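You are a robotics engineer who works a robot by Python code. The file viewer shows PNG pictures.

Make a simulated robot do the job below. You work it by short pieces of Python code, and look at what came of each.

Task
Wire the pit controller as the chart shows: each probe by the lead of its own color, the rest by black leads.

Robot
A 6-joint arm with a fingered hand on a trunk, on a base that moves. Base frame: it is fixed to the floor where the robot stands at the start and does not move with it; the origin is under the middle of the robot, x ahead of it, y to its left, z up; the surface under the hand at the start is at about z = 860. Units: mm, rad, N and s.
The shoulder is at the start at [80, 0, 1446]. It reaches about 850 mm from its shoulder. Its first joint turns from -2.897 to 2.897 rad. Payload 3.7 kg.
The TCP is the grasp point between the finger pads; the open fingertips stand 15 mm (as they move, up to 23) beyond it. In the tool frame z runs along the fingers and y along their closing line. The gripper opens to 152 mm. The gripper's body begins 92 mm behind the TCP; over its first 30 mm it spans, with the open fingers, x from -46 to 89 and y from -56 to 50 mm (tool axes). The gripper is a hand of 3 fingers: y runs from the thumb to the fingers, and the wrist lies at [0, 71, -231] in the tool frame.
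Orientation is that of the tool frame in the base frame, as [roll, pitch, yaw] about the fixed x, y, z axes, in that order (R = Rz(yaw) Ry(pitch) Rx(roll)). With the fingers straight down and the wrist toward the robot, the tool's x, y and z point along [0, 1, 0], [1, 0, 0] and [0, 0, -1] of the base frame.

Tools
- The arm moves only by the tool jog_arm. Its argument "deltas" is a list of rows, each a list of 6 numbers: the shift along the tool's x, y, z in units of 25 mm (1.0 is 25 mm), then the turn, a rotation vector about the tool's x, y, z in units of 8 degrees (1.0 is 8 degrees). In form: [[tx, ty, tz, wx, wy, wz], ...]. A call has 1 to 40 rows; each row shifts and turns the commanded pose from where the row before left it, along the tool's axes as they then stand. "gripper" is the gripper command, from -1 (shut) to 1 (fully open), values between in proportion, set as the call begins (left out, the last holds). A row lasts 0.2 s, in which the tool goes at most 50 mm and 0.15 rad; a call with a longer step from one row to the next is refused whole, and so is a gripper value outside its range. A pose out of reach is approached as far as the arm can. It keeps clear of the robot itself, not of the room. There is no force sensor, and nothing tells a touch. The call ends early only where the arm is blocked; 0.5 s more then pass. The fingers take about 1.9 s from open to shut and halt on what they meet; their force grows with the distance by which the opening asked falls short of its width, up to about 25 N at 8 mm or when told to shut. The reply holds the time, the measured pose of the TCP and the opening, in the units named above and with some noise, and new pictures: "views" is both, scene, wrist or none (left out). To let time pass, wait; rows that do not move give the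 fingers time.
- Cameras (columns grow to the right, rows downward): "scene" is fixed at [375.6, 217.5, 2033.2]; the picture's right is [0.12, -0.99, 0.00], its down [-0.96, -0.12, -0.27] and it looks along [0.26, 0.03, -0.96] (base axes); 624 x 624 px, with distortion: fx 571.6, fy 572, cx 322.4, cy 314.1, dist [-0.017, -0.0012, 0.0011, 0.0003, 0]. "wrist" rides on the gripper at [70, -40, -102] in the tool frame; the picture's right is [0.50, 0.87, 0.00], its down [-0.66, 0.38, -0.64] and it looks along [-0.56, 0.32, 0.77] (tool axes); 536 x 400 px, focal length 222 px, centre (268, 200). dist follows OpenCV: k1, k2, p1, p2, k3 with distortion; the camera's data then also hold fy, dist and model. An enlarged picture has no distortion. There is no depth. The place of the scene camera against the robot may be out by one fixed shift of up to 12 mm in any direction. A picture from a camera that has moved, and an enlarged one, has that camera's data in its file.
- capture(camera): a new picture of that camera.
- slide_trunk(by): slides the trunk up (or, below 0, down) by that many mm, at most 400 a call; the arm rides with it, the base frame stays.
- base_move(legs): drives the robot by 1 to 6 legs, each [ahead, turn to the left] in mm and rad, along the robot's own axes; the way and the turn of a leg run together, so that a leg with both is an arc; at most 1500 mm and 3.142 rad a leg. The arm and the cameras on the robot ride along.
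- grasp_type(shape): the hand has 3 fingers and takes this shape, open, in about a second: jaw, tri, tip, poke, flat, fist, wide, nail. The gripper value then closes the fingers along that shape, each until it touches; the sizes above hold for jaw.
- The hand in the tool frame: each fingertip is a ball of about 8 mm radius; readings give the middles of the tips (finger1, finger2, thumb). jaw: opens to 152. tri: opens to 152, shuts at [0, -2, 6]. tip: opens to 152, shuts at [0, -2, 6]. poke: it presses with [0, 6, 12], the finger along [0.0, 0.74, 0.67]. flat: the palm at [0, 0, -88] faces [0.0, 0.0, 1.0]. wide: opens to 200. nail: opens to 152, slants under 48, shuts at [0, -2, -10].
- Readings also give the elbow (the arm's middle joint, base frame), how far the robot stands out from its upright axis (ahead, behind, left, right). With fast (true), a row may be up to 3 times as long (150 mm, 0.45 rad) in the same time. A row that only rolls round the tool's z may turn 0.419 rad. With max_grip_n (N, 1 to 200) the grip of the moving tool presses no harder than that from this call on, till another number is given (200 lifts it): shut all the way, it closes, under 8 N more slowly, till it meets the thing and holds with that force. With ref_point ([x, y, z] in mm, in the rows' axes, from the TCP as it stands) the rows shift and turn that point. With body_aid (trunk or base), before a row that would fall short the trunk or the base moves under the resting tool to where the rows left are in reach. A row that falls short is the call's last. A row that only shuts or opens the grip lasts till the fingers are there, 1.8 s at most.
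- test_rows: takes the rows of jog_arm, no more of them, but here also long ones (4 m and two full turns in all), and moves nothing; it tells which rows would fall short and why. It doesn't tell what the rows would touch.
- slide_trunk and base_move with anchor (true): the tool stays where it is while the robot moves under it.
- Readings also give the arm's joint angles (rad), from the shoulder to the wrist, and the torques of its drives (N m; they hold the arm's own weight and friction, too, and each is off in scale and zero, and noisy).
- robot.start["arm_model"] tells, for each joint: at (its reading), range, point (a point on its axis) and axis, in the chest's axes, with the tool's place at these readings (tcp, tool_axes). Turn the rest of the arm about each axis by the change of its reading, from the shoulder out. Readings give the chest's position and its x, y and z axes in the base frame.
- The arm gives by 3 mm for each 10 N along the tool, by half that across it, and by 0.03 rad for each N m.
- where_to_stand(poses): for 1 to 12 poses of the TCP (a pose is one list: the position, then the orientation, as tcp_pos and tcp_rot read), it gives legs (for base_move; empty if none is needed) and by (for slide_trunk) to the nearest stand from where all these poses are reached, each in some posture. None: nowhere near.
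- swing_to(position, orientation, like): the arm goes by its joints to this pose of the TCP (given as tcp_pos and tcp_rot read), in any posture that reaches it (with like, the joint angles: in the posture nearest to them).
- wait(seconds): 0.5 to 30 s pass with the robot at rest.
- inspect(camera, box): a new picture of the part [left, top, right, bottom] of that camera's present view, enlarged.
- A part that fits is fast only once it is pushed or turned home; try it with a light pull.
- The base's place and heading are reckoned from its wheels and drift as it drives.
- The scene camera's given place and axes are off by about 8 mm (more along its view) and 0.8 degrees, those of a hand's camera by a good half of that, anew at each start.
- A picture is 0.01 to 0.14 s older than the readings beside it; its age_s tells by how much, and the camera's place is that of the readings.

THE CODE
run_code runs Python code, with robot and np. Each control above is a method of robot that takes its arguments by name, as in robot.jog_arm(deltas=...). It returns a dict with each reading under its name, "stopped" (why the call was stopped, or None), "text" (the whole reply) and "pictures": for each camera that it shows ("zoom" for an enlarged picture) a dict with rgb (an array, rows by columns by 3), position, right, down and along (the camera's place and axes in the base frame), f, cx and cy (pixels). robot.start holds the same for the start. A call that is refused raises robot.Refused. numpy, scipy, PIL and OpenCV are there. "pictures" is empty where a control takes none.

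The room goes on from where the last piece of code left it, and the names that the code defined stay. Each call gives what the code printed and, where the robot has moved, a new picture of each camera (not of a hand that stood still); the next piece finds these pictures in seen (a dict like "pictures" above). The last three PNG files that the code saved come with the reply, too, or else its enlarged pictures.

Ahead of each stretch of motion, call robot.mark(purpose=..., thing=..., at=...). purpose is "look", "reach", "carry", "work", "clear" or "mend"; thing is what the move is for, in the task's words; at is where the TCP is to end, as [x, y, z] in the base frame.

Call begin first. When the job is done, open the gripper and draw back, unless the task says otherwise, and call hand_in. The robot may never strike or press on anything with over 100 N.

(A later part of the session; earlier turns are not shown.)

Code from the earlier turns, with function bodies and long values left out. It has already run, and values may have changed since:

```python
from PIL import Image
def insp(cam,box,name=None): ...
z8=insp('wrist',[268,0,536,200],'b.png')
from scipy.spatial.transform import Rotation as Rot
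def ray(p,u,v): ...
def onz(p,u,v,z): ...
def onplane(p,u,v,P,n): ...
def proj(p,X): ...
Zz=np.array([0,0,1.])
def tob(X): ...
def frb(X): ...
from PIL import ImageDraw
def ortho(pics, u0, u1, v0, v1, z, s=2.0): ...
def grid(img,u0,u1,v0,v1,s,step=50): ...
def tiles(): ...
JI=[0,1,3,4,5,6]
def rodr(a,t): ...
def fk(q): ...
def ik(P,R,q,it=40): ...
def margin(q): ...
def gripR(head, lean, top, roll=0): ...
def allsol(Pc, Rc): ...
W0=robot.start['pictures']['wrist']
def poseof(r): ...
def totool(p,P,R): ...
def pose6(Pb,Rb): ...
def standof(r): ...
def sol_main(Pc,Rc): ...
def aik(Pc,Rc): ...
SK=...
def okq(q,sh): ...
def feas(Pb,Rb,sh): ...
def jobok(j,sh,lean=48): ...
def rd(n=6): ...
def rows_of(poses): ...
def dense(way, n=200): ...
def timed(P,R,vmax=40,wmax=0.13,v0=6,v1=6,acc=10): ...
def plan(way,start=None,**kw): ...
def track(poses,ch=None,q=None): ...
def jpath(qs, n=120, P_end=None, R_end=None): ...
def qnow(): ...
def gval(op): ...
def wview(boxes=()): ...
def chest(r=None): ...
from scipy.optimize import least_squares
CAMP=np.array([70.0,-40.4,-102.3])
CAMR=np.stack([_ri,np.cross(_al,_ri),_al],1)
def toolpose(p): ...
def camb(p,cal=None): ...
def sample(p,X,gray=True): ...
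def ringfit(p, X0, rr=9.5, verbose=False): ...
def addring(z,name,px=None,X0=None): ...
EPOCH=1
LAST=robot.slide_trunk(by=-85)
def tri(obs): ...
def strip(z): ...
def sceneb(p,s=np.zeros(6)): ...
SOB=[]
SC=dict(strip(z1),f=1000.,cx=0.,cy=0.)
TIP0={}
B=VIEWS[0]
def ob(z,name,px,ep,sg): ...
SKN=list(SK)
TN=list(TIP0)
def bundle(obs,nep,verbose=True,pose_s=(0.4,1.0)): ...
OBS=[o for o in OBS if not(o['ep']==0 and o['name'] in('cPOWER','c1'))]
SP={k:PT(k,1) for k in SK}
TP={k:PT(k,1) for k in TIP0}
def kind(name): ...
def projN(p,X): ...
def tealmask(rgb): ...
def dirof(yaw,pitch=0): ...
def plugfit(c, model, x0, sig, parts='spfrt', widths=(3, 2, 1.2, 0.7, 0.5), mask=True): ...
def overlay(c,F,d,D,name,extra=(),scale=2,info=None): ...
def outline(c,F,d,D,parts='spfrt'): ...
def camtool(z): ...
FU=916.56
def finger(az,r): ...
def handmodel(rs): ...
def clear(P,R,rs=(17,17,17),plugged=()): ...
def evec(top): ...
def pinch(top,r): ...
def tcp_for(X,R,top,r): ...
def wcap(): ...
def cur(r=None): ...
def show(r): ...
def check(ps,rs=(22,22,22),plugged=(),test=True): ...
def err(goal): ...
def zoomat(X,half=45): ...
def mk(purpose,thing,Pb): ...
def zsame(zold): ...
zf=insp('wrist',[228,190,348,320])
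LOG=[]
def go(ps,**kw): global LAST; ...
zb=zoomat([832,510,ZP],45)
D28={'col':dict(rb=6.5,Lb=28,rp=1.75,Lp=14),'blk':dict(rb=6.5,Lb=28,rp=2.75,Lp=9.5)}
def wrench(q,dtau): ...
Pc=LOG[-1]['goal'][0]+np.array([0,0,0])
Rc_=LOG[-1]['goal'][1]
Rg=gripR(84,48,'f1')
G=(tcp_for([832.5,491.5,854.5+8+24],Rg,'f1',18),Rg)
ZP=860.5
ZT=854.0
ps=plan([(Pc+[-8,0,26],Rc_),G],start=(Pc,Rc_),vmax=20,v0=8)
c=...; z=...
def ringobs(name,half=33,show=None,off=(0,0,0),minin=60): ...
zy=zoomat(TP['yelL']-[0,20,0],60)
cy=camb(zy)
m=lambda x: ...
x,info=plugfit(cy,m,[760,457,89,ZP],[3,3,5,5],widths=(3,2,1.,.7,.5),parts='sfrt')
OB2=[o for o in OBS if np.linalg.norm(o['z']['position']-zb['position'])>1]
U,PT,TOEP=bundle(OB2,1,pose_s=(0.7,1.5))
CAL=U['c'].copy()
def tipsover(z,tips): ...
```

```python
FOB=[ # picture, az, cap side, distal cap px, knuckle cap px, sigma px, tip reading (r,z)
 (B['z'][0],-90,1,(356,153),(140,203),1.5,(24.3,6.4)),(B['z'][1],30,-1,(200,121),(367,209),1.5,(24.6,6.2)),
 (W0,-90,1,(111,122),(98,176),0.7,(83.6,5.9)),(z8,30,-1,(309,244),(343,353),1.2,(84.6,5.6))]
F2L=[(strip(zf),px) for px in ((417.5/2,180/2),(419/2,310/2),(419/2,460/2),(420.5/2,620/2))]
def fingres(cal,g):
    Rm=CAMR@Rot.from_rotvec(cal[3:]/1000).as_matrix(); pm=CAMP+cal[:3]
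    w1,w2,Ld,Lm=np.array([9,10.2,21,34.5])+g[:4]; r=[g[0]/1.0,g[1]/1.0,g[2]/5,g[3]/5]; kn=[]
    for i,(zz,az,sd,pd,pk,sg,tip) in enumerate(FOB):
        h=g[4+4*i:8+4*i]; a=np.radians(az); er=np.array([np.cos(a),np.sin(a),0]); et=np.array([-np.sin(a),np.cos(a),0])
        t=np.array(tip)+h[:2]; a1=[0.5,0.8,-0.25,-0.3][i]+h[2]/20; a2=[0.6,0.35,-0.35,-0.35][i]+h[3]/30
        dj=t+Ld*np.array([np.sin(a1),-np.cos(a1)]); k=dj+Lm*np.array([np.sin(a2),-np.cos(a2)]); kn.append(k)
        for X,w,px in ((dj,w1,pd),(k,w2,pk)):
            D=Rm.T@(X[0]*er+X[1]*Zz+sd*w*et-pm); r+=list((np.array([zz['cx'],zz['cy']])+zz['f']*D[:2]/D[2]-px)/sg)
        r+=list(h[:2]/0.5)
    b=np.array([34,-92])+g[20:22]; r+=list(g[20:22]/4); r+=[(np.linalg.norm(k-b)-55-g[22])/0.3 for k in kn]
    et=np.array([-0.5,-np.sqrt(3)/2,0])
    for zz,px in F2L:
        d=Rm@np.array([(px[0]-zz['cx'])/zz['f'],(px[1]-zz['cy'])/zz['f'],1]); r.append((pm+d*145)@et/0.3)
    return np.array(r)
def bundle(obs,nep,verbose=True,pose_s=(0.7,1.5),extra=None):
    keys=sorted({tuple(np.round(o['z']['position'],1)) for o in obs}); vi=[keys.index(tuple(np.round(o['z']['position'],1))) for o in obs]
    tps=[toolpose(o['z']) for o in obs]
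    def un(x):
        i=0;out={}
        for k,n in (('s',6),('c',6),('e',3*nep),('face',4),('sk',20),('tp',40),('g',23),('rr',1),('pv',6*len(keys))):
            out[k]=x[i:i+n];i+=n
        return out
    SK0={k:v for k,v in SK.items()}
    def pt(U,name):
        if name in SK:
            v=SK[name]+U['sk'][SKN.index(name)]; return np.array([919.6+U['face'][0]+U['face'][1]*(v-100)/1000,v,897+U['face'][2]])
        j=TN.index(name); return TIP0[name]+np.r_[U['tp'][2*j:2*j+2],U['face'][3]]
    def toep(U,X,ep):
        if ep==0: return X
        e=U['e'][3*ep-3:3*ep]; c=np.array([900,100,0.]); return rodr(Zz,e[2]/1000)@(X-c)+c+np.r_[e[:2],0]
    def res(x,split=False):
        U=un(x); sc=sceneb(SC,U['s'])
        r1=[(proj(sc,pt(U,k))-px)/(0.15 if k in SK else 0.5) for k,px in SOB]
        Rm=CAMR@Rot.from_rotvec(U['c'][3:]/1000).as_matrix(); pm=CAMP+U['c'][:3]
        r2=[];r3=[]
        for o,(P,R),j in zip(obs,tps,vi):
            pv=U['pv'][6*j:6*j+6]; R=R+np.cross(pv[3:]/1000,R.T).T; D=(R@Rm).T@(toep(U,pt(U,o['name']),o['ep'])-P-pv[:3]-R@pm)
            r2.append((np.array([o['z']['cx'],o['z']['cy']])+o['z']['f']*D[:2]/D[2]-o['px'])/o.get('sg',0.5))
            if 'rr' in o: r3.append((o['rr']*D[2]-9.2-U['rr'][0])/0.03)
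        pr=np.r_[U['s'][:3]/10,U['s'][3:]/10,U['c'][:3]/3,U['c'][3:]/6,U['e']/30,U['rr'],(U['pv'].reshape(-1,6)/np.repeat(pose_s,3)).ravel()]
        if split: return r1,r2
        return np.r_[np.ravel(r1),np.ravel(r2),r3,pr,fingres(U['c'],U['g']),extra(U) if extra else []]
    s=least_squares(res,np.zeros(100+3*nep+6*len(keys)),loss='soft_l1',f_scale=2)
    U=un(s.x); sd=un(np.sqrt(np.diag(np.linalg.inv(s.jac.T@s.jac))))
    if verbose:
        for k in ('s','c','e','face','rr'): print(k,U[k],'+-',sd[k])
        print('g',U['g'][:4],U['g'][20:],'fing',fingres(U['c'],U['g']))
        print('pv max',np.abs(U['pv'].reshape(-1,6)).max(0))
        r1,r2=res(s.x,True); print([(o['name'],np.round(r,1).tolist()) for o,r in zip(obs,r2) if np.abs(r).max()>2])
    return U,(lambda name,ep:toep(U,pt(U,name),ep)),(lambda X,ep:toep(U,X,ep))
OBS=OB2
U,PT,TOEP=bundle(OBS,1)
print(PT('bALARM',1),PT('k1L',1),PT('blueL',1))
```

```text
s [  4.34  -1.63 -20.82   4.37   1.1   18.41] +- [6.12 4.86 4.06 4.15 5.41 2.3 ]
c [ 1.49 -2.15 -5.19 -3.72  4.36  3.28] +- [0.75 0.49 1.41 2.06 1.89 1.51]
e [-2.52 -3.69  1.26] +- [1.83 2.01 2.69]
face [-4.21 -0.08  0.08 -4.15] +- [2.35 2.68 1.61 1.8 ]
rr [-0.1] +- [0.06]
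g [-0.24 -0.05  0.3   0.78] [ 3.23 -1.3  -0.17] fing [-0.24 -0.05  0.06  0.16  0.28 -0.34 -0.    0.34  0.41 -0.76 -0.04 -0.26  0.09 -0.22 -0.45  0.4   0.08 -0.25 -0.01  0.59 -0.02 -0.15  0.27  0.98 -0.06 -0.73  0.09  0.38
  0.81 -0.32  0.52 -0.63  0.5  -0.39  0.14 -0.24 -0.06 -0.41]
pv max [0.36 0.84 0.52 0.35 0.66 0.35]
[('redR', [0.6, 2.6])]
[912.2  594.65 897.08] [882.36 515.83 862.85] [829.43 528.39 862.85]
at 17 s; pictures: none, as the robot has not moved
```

```python
def adopt():
    global CAL,SP,TP,FU,ZP,ZT
    CAL=U['c'].copy(); SP={k:PT(k,EPOCH) for k in SK}; TP={k:PT(k,EPOCH) for k in TIP0}; FU=SP['c3'][0]; ZP=TP['k1L'][2]; ZT=ZP-6.45
adopt(); DIM={'col':dict(rb=6.45,Lb=27.8,rp=1.7,Lp=13.8),'blk':dict(rb=6.45,Lb=27.8,rp=2.7,Lp=9.45)}
def fittable(name,F0,yaw,show='a.png',half=45,widths=(3,2,1.,.7,.5),zs=0.3):
    z=zoomat(np.array([F0[0],F0[1],ZP])-8*dirof(yaw),half); c=camb(z); m=lambda x:(np.array([x[0],x[1],x[3]]),dirof(x[2]),DIM[kind(name)])
    x,info=plugfit(c,m,[F0[0],F0[1],yaw,ZP],[4,4,8,zs],widths=widths,parts='sfrt'); print(name,'front',x,'n',info['n'],'inl',info['inl'])
    if show: overlay(c,*m(x),show)
    return np.array([x[0],x[1],x[3]]),x[2]
F,yw=fittable('blueL',[829,515],89,show=None)
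print([ (cur()[0]+cur()[1]@np.array(t)) for t in LAST['fingertips']])
tau0=np.array(LAST['joint torques'])[JI]
Rg=gripR(85,48,'f1'); X=F-23*dirof(yw); X[2]=ZT+8
G=(tcp_for(X,Rg,'f1',24)-2.0*dirof(85),Rg)
P,R=cur()
ps=plan([(np.r_[G[0][:2],P[2]-9],Rg),G],vmax=8,v0=4,v1=2,acc=3)
if check(ps,(24,24,24)):
    mk('mend','left plug of the blue lead',G[0]); go(ps)
    print('force',wrench(qnow(),np.array(LAST['joint torques'])[JI]-tau0))
    print([ (cur()[0]+cur()[1]@np.array(t)) for t in LAST['fingertips']])
    F,yw=fittable('blueL',F,yw,zs=3)
```

```text
blueL front [829.03 514.95  88.88 862.99] n 43 inl 42
[array([838.  , 511.52, 908.82]), array([856.5 , 484.78, 882.69]), array([814.42, 489.02, 881.86])]
rows 4 clear {'table': (-0.5, 'f20'), 'box': (24.1, 'f27'), 'probe': (25.7, 'wrist'), 'chart': (70.6, 'wrist')} margin [2.51 1.52 0.82 2.23 0.06 2.72] max dq 0.03 nan 0 elbow min z 1108 qend [-0.35  0.65  0.86  0.62 -1.89 -0.28]
every row is in reach
t 17.8 P [828.62 494.58 881.83] open 30.8 r [23.9, 24.0, 23.2] tz [6.9, 6.0, 5.8] q [-0.353, 0.648, 0.0, 0.873, 0.623, -1.906, -0.274] stopped None
  err [-0.09  1.06  4.5 ] mrad [1.95 0.85 2.96] tau [ 0.7  11.05  2.8  -0.81  0.3   0.44]
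force [-2.19 -0.18  9.12]
[array([830.01, 515.63, 895.01]), array([849.03, 489.29, 868.86]), array([808.43, 492.67, 869.15])]
blueL front [829.3  514.3   89.02 863.7 ] n 62 inl 62
at 18 s; pictures: scene, wrist, a.png
```

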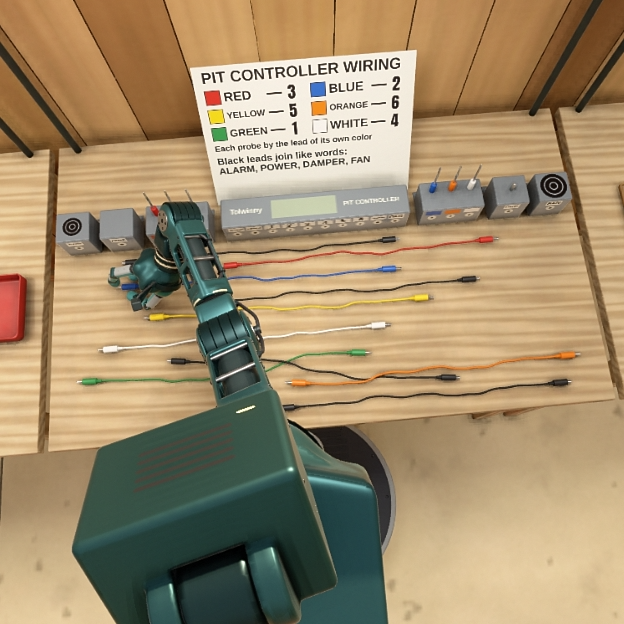

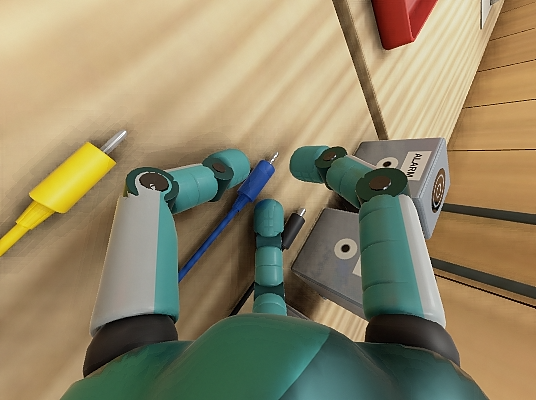

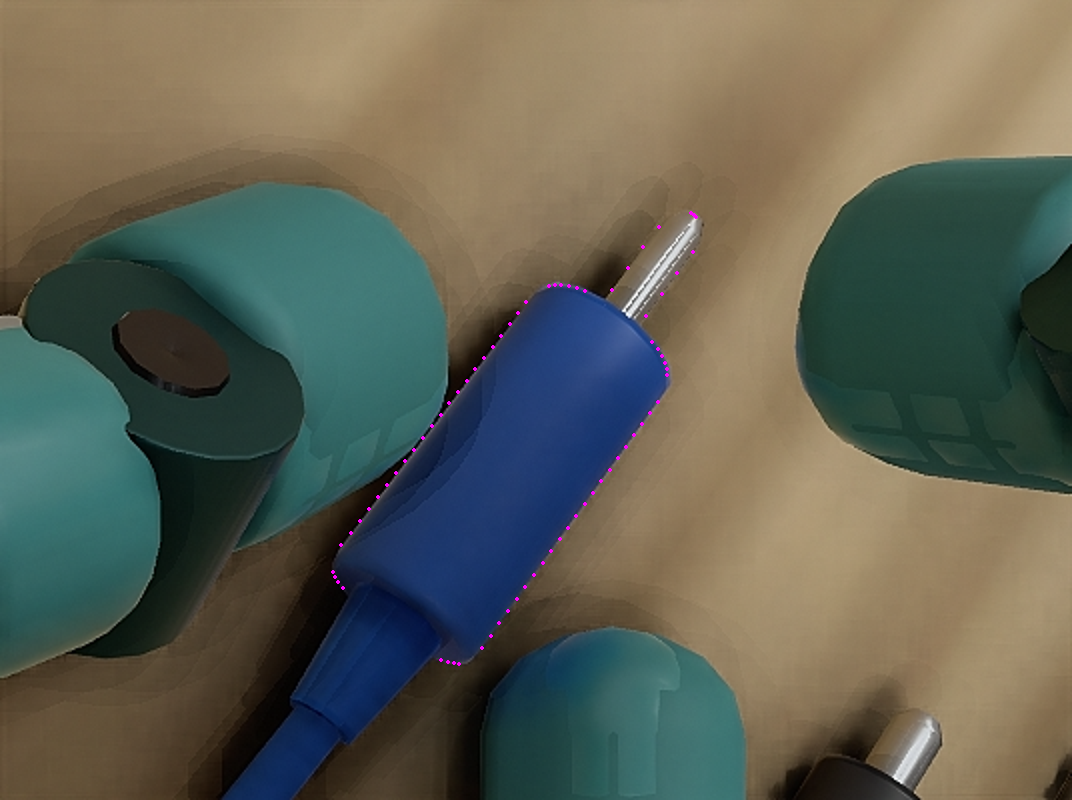

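```python
def tips(): 
    P,R=cur(); return np.array([P+R@np.array(t) for t in LAST['fingertips']])
def grip(op,n=None,rows=None):
    global LAST
    kw={} if n is None else dict(max_grip_n=n)
    LAST=robot.jog_arm(deltas=rows or [[0,0,0,0,0,0]],gripper=gval(op),**kw); show(LAST); print('  tau',np.array(LAST['joint torques'])[JI])
mk('mend','left plug of the blue lead',cur()[0])
grip(4,15)
print('force',wrench(qnow(),np.array(LAST['joint torques'])[JI]-tau0)); print(tips())
F,yw=fittable('blueL',F,yw,zs=3)
print(LAST['text'])
```

```text
t 18.5 P [828.88 494.32 879.43] open 16.7 r [16.0, 15.9, 15.4] tz [6.1, 6.2, 6.6] q [-0.353, 0.648, 0.0, 0.869, 0.618, -1.901, -0.274] stopped None
  tau [-0.72 12.66  3.66  0.33 -0.15 -0.11]
force [ 0.22 -1.76  4.24]
[[830.19 509.54 887.25]
 [841.97 491.91 868.78]
 [815.88 494.79 868.85]]
blueL front [830.25 514.67  88.11 864.77] n 32 inl 31
clock: 18.5
tcp_pos: [693.1, 670.1, 879.9]
tcp_rot: [2.637, -0.698, 2.425]
opening: 16.7
shape: jaw
fingertips: [[13.9, 8.0, 6.1], [-14.2, 7.1, 6.2], [-0.7, -15.4, 6.6]]
joint angles: [-0.353, 0.648, 0.0, 0.869, 0.618, -1.901, -0.274]
joint torques: [-0.72, 12.66, -0.38, 3.66, 0.33, -0.15, -0.11]
elbow: [556.3, 396.6, 1111.1]
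joints allow a turn about the tool's z of: [3.142, -2.793]
trunk travel left (down, up): [-722.0, 118.0]
robot x, y, heading: [276.7, 250.2, 0.208]
stands out: [600.0, 268.0, 349.0, 304.0]
chest position: [280.7, 253.2, 1361.8]
chest axes: [[0.9782, 0.2076, 0.0002], [-0.2076, 0.9782, 0.0001], [-0.0001, -0.0002, 1.0]]
at 18 s; pictures: scene, wrist, a.png
```

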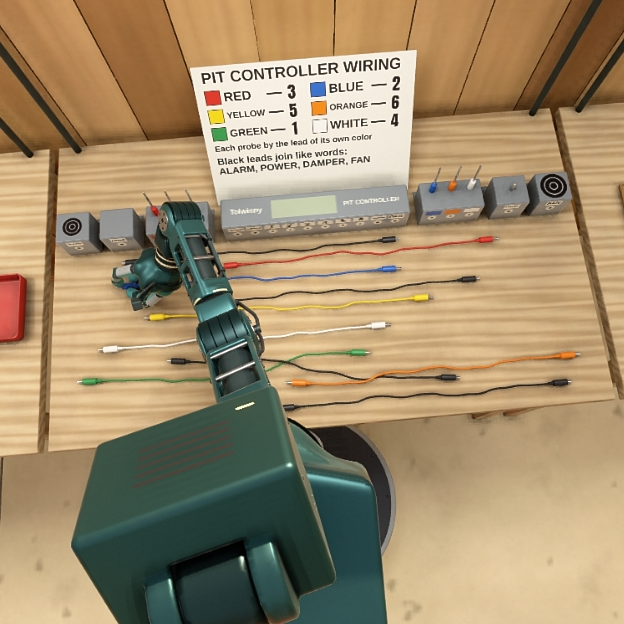

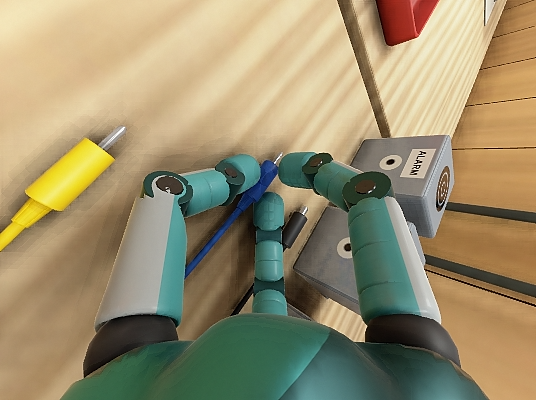

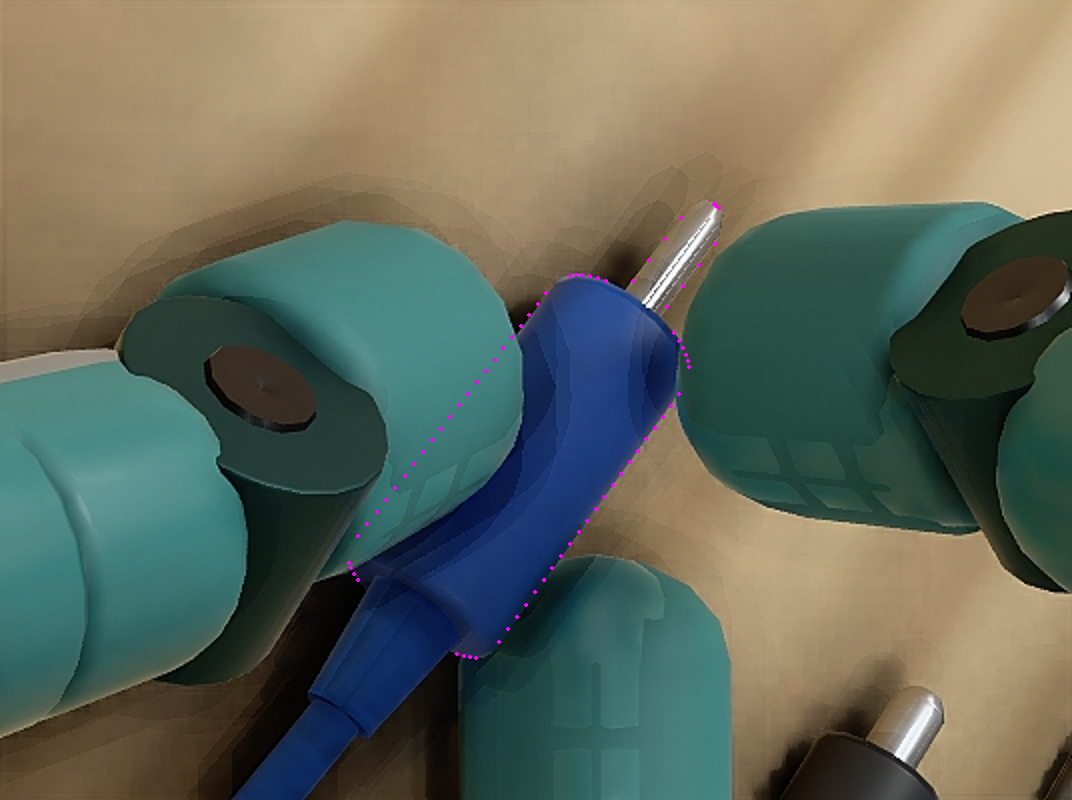

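```python
def intool(F,d):
    P,R=cur(); return R.T@(F-P),R.T@d
Ft,dt_=intool(F,dirof(yw)); print('in tool',Ft,dt_)
P,R=cur()
G=(P+[-16,22,30],R)
ps=plan([(P+[0,0,14],R),G],vmax=12,v0=4,v1=4,acc=4)
def fithand(name,Ft,dt_,top,show='a.png',sig=(1.5,1.0,1.5,5,12),widths=(4,2.5,1.5,1.,.7,.5),pitch0=0):
    # plug in the hand: pivots about the pinch; x = axial, lateral, up shifts of the pinch point, yaw, pitch
    P,R=cur(); F0=P+R@Ft; d0=R@dt_; z=zoomat(F0-6*d0,40); c=camb(z)
    pc=P+R@pinch(top,16); s=(F0-pc)@d0; A=F0-s*d0
    lat=np.cross(Zz,d0); lat/=np.linalg.norm(lat); up=np.cross(d0,lat)
    def m(x):
        y,p=np.radians(x[3]),np.radians(x[4]); d=np.cos(p)*(np.cos(y)*d0+np.sin(y)*lat)+np.sin(p)*up
        return A+x[1]*lat+x[2]*up+(s+x[0])*d,d,DIM[kind(name)]
    x,info=plugfit(c,lambda x:m(x+[0,0,0,0,pitch0]),np.zeros(5),sig,widths=widths,parts='sfrt'); x=x+[0,0,0,0,pitch0]
    F,d,D=m(x); print(name,'in hand',x,'sd',info['sd'],'n',info['n'],'inl',info['inl'],'pinch from front',round(s+x[0],1),'yaw',round(np.degrees(np.arctan2(d[1],d[0])),1),'pitch',round(np.degrees(np.arcsin(d[2])),1))
    if show: overlay(c,F,d,D,show)
    return R.T@(F-P),R.T@d
if check(ps,(16,16,16)):
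    mk('mend','left plug of the blue lead',G[0]); go(ps)
    Ft2,dt2=fithand('blueL',Ft,dt_,'f1')
```

```text
in tool [ 2.61  1.04 24.96] [0.61 0.29 0.74]
rows 6 clear {'table': (4.6, 'f20'), 'box': (33.5, 'f27'), 'probe': (26.3, 'wrist'), 'chart': (75.7, 'wrist')} margin [2.46 1.52 0.83 2.19 0.02 2.73] max dq 0.05 nan 0 elbow min z 1100 qend [-0.41  0.6   1.06  0.67 -1.99 -0.13]
every row is in reach
t 20.3 P [812.49 515.62 907.86] open 4.2 r [9.9, 10.0, 10.6] tz [5.1, 6.3, 5.3] q [-0.407, 0.597, 0.0, 1.072, 0.668, -1.991, -0.126] stopped None
  err [-0.39 -0.7  -1.57] mrad [-2.83 -1.96 -2.48] tau [-0.43 13.54  4.    0.81 -0.18 -0.22]
blueL in hand [ 0.35  1.97 -2.65 -0.9  12.76] sd [0.44 0.67 1.07 3.08 4.65] n 10 inl 8 pinch from front 21.6 yaw 87.1 pitch 12.6
at 20 s; pictures: scene, wrist, a.png
```

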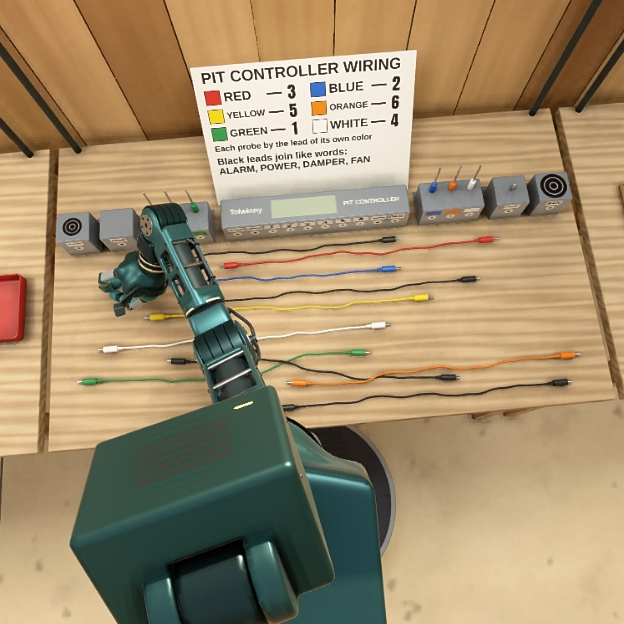

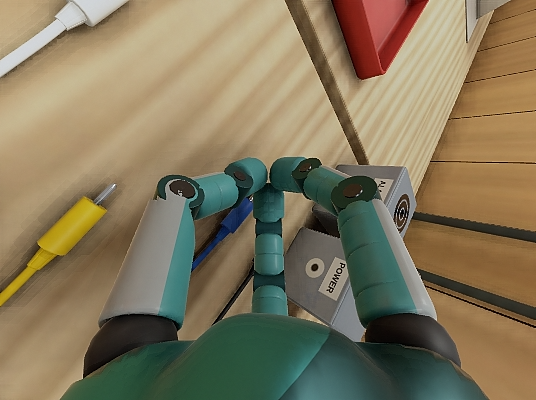

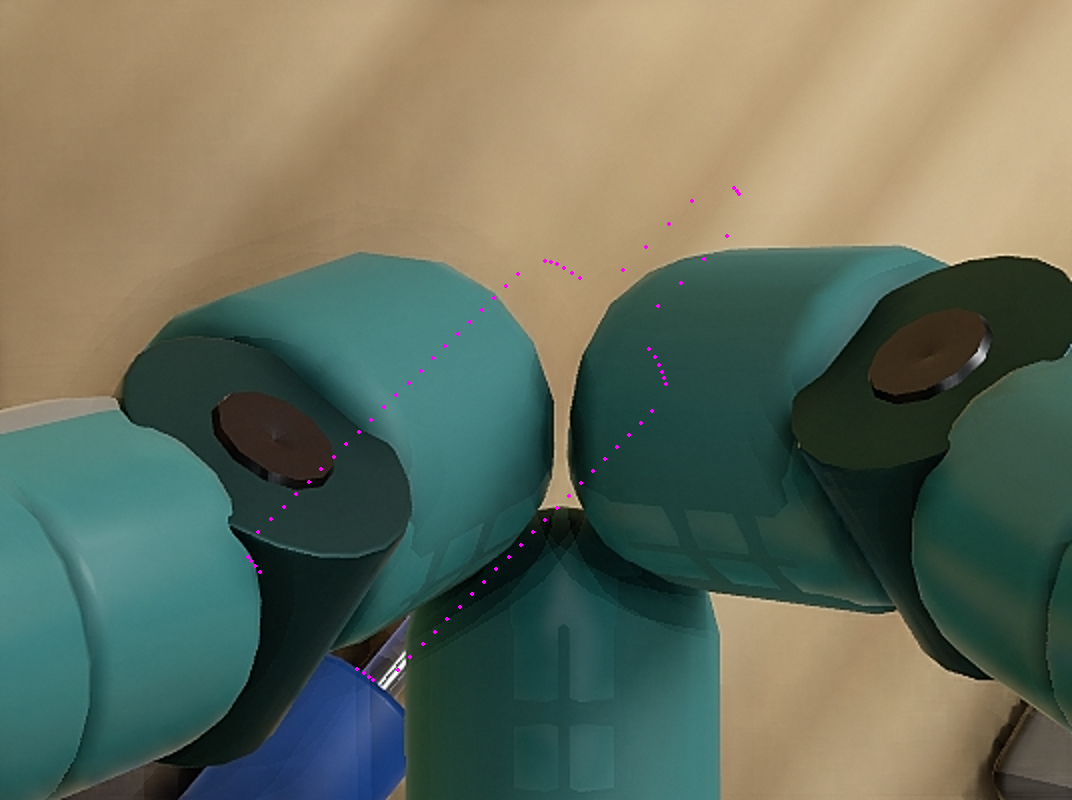

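```python
F2,yw2=fittable('blueL',F,yw,widths=(5,3,2,1,.7,.5))
insp('scene',[90,230,194,334],'b.png')
print(LAST['text'])
```

```text
blueL front [836.15 514.83  84.91 862.79] n 48 inl 44
clock: 20.3
tcp_pos: [672.5, 687.4, 907.9]
tcp_rot: [2.636, -0.697, 2.425]
opening: 4.2
shape: jaw
fingertips: [[8.8, 4.5, 5.1], [-9.0, 4.3, 6.3], [0.0, -10.6, 5.3]]
joint angles: [-0.407, 0.597, 0.0, 1.072, 0.668, -1.991, -0.126]
joint torques: [-0.43, 13.54, -0.19, 4.0, 0.81, -0.18, -0.22]
elbow: [539.6, 400.0, 1101.9]
joints allow a turn about the tool's z of: [2.967, -2.967]
trunk travel left (down, up): [-722.0, 118.0]
robot x, y, heading: [276.7, 250.2, 0.208]
stands out: [585.0, 268.0, 367.0, 304.0]
chest position: [280.9, 253.6, 1361.9]
chest axes: [[0.9782, 0.2078, -0.0001], [-0.2078, 0.9782, -0.0001], [0.0001, 0.0001, 1.0]]
at 20 s; pictures: a.png, b.png
```

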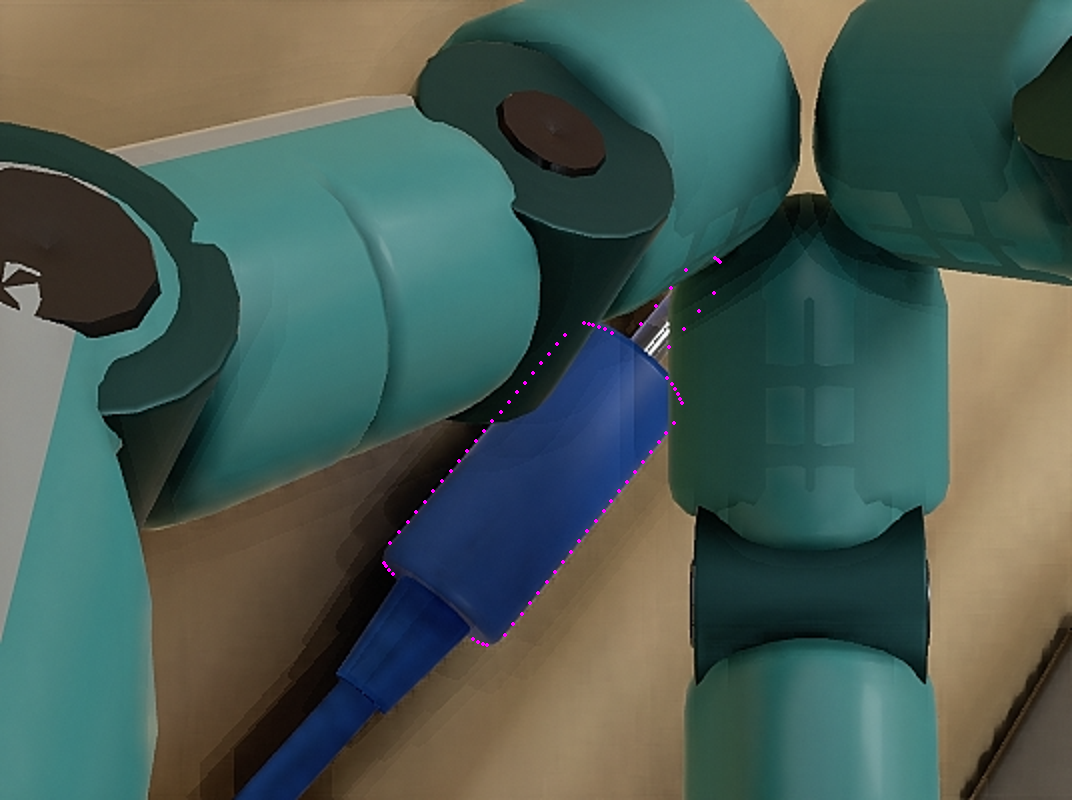

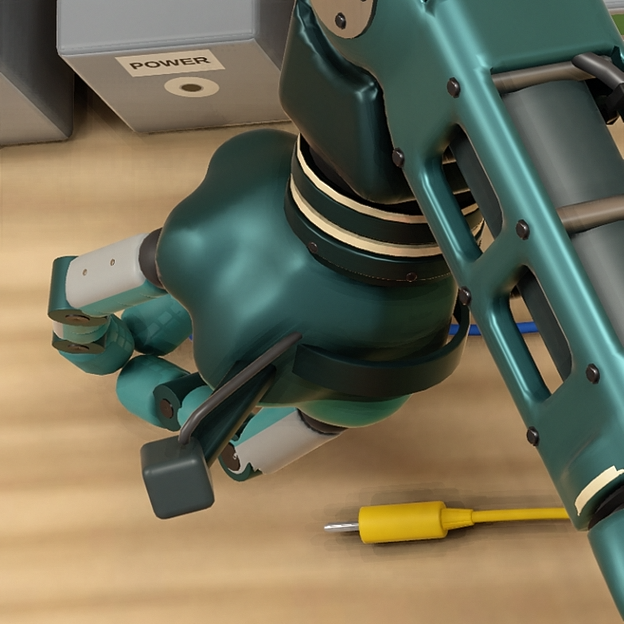

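```python
def scn(p):
    # scene picture in present bench axes
    c=sceneb(p,U['s']); o=TOEP(c['position'],EPOCH); f=lambda v:TOEP(c['position']+v,EPOCH)-o
    return dict(c,position=o,right=f(c['right']),down=f(c['down']),along=f(c['along']))
zs=insp('scene',[92,268,152,328]); cs=scn(zs)
zw=insp('wrist',[150,145,270,235]); cw=camb(zw)
Fy,yy=fittable('yelL',[756.5,455],89,show=None,half=60)
m=lambda x:(np.array([x[0],x[1],Fy[2]]),dirof(x[2]),DIM['col'])
zs2=insp('scene',[120,280,190,350]); x,info=plugfit(scn(zs2),m,[Fy[0],Fy[1],yy],[4,4,5],parts='sfrt',mask=False); print('scene yel',x,info['n'],info['inl'])
shift=Fy-m(x)[0]; print(shift)
for k in ('bALARM','bPOWER'):
    ringobs(k); print('  scene',ringfit(scn(insp('scene',[50,190,154,294])),SP[k])[0]-SP[k])
Image.fromarray(zs['rgb']).resize((1248,1248),Image.BICUBIC).save('a.png'); Image.fromarray(zw['rgb']).resize((1072,800),Image.BICUBIC).save('b.png')
```

```text
yelL front [756.26 455.31  89.08 862.97] n 67 inl 63
scene yel [756.49 455.41  89.22] 67 67
[-0.23 -0.1   0.  ]
bALARM off [ 0.   -2.81 -2.57] r 9.18 inl 36
  scene [ 0.   -0.02  0.1 ]
bPOWER off [ 0.   -0.41 -0.22] r 9.1 inl 120
  scene [0.   0.11 0.07]
at 20 s; pictures: a.png, b.png
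```

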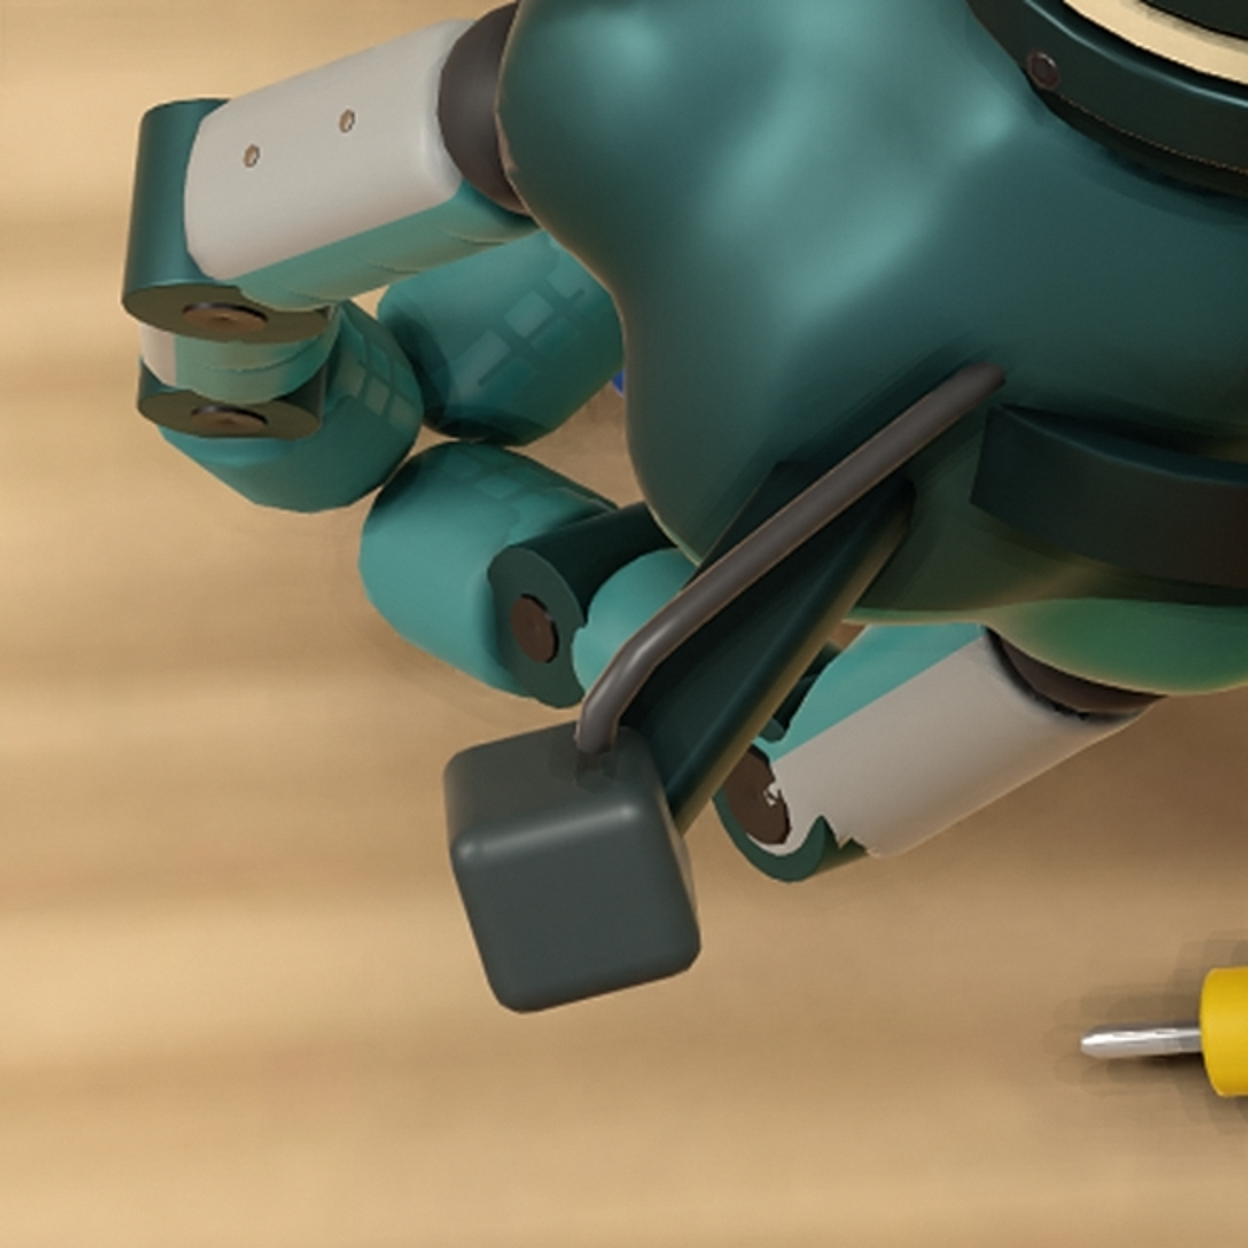

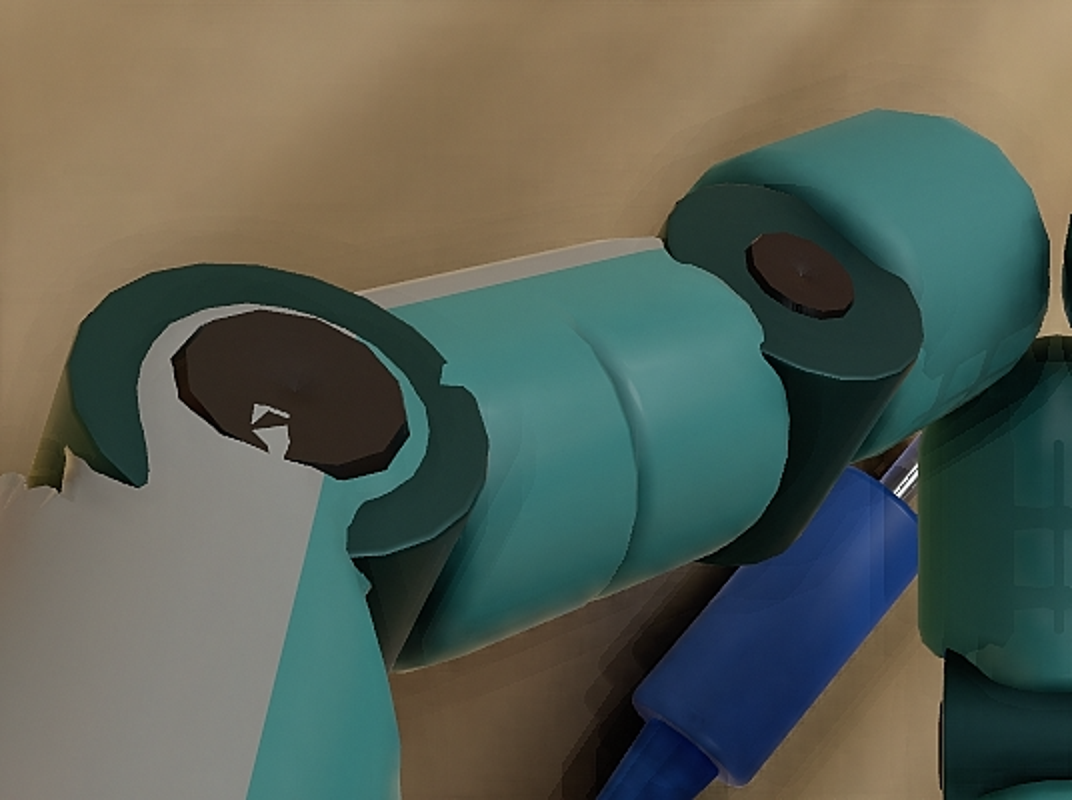

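```python
zw2=insp('wrist',[270,140,390,230]); cw2=camb(zw2); Image.fromarray(zw2['rgb']).resize((1072,800),Image.BICUBIC).save('a.png')
cs2=dict(cs,position=cs['position']+shift)
P,R=cur()
for nm,ps_,pw in [('thumb dist',(531/2,629/2),(802/2,271/2)),('thumb kn',(755/2,797/2),(292/2,387/2))]:
    X,e=tri([(cs2,ps_),(cw,pw)]); print(nm,X,e,'tool',R.T@(X-P))
im=overlay(cs2,None,None,None,None,extra=list(tips())+[cw['position']]); dr=ImageDraw.Draw(im)
for X in tips():
    q=proj(cs2,X)*2; rr=2*8*cs2['f']/((X-cs2['position'])@cs2['along']); dr.ellipse([q[0]-rr,q[1]-rr,q[0]+rr,q[1]+rr],outline=(255,255,0))
im.save('b.png')
```

```text
thumb dist [789.68 508.25 909.48] [0.21, 0.21] tool [  6.63 -21.63  -8.07]
thumb kn [765.71 481.82 923.69] [0.23, 0.23] tool [  9.93 -44.52 -38.74]
at 20 s; pictures: a.png, b.png
```

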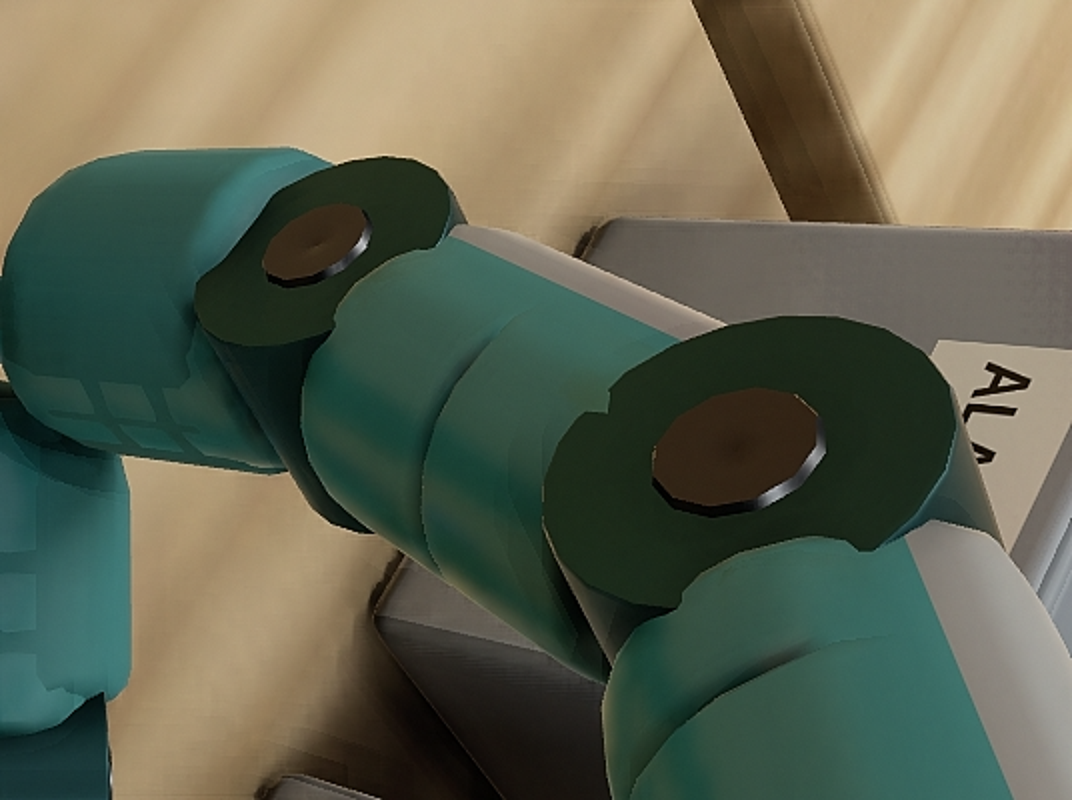

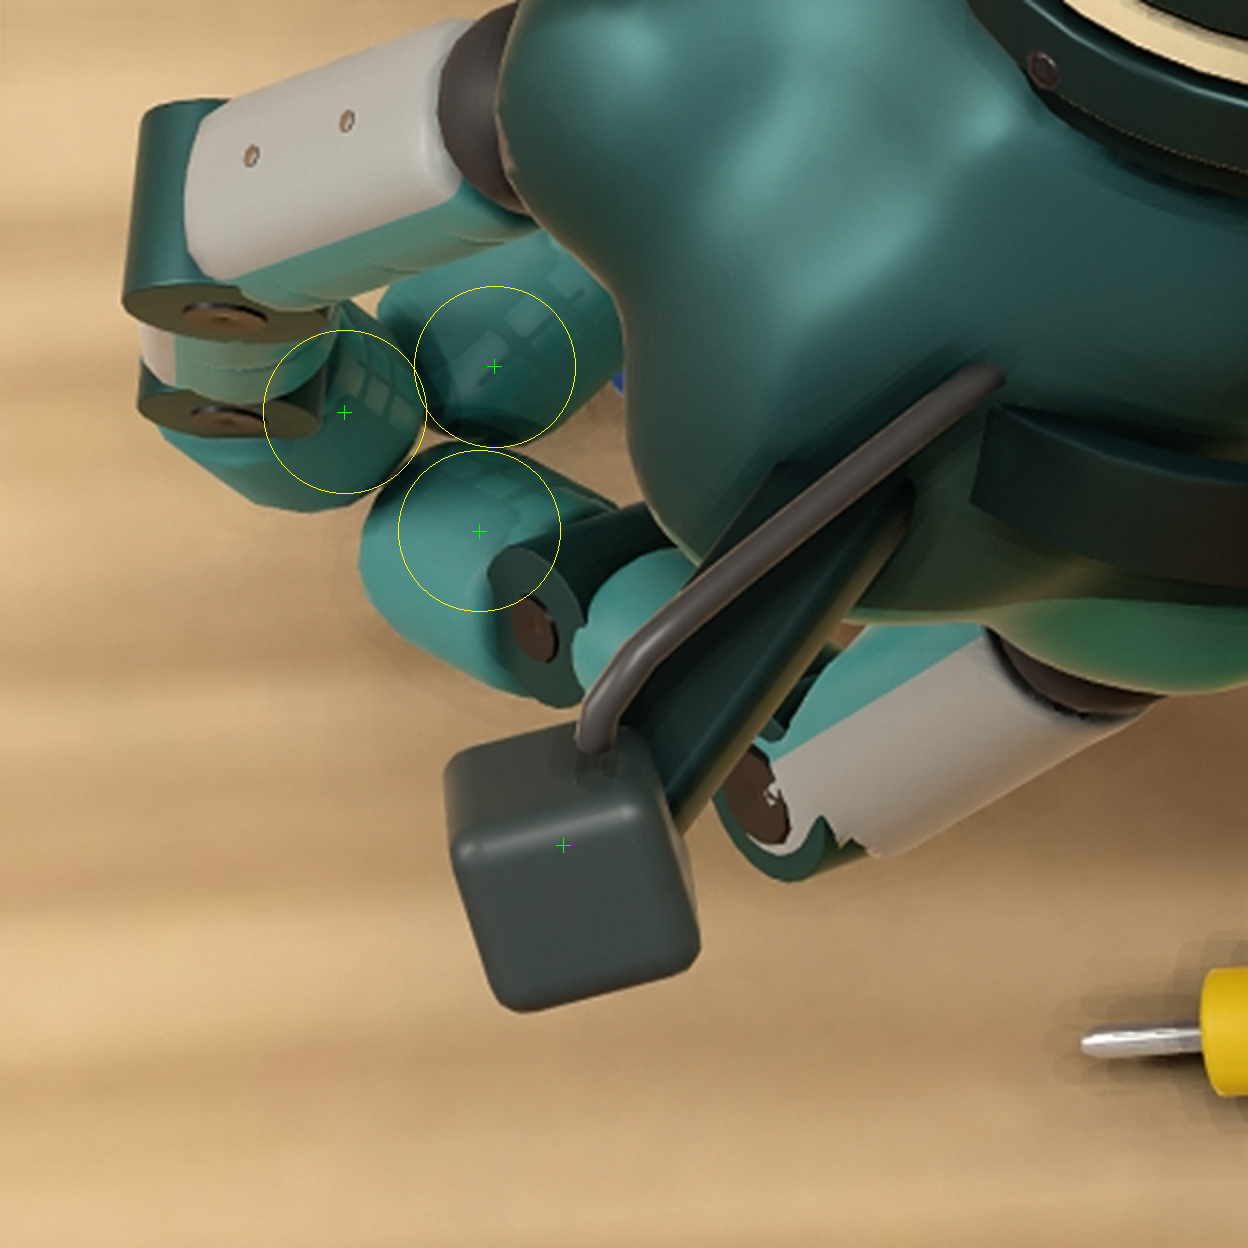

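```python
F,yw=F2,yw2
ZTIP=869.0
Rg=gripR(yw-1,46,'f1'); X=F-23.5*dirof(yw); X[2]=ZTIP-2.0
G=(tcp_for(X,Rg,'f1',24)-2.5*dirof(yw),Rg)
P,R=cur()
ps=plan([(np.r_[G[0][:2],P[2]-10],Rg),G],vmax=12,v0=4,v1=2,acc=4)
if check(ps,(24,24,24)):
    mk('mend','left plug of the blue lead',G[0]); go(ps,gripper=gval(31),max_grip_n=200)
    print('force',wrench(qnow(),np.array(LAST['joint torques'])[JI]-tau0)); print(tips())
    F,yw=fittable('blueL',F,yw,zs=3)
```

```text
rows 7 clear {'table': (2.1, 'f20'), 'box': (25.9, 'f27'), 'probe': (25.7, 'wrist'), 'chart': (73.9, 'wrist')} margin [2.46 1.5  0.82 2.2  0.02 2.76] max dq 0.05 nan 0 elbow min z 1099 qend [-0.36  0.66  0.85  0.6  -1.9  -0.24]
every row is in reach
t 22.1 P [834.28 493.82 881.11] open 31.9 r [23.5, 23.2, 23.0] tz [5.0, 6.0, 5.6] q [-0.358, 0.668, 0.0, 0.848, 0.606, -1.901, -0.241] stopped None
  err [0.01 0.89 1.31] mrad [4.41 2.92 1.14] tau [-0.74 13.32  3.13 -0.02  0.13  0.01]
force [-1.37 -2.72  5.46]
[[836.56 513.57 894.64]
 [854.33 488.56 869.11]
 [814.06 491.96 868.94]]
blueL front [835.2  515.53  84.41 863.3 ] n 56 inl 56
at 22 s; pictures: scene, wrist, a.png
```

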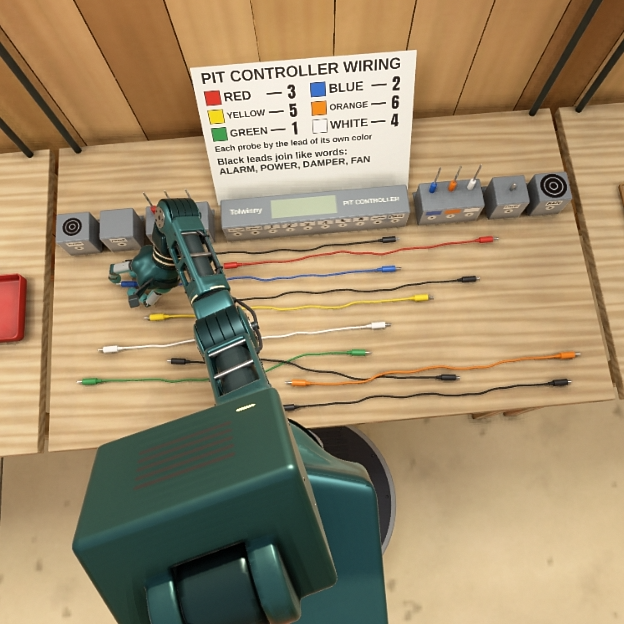

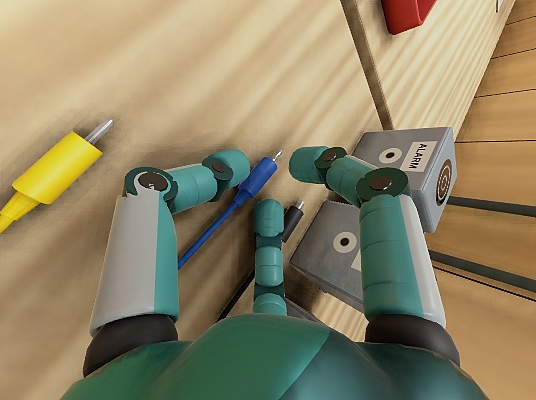

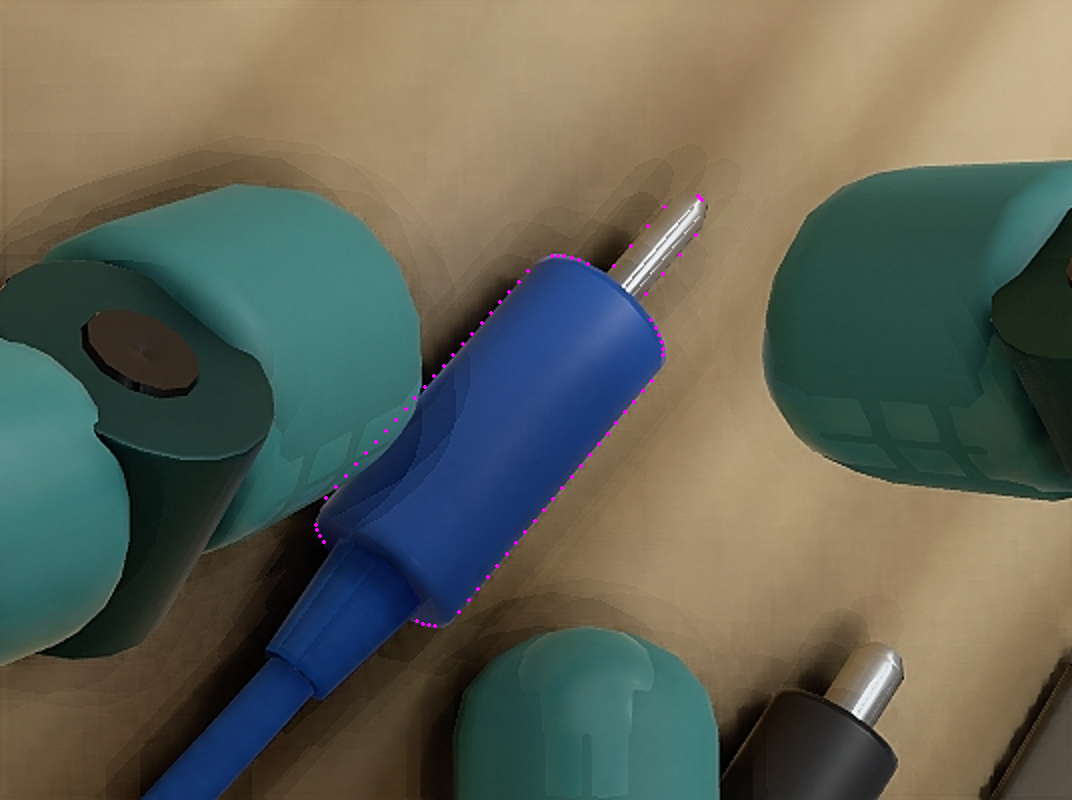

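```python
def shiftrows(ds):
    P,R=cur(); return [[float(x) for x in R.T@np.array(d,float)/25]+[0,0,0] for d in ds]
grip(0,200,rows=shiftrows([[-1,0,-2],[0,0,0],[0,0,0],[0,0,0]]))
print('force',wrench(qnow(),np.array(LAST['joint torques'])[JI]-tau0)); print(tips())
F,yw=fittable('blueL',F,yw,zs=3)
insp('wrist',[130,130,400,330],'b.png'); insp('scene',[100,258,160,318],'c.png')
```

```text
t 23.4 P [835.61 494.34 879.63] open 13.9 r [10.9, 16.3, 15.1] tz [5.8, 6.7, 5.1] q [-0.358, 0.667, 0.0, 0.846, 0.602, -1.894, -0.244] stopped None
  tau [-0.42 12.52  3.9   0.25 -0.31 -0.02]
force [ 0.53 -0.75  3.67]
[[836.55 506.06 883.47]
 [849.49 492.05 869.08]
 [822.43 494.16 870.67]]
blueL front [841.24 518.03  78.2  855.25] n 29 inl 21
at 23 s; pictures: scene, wrist, a.png, b.png, c.png
```

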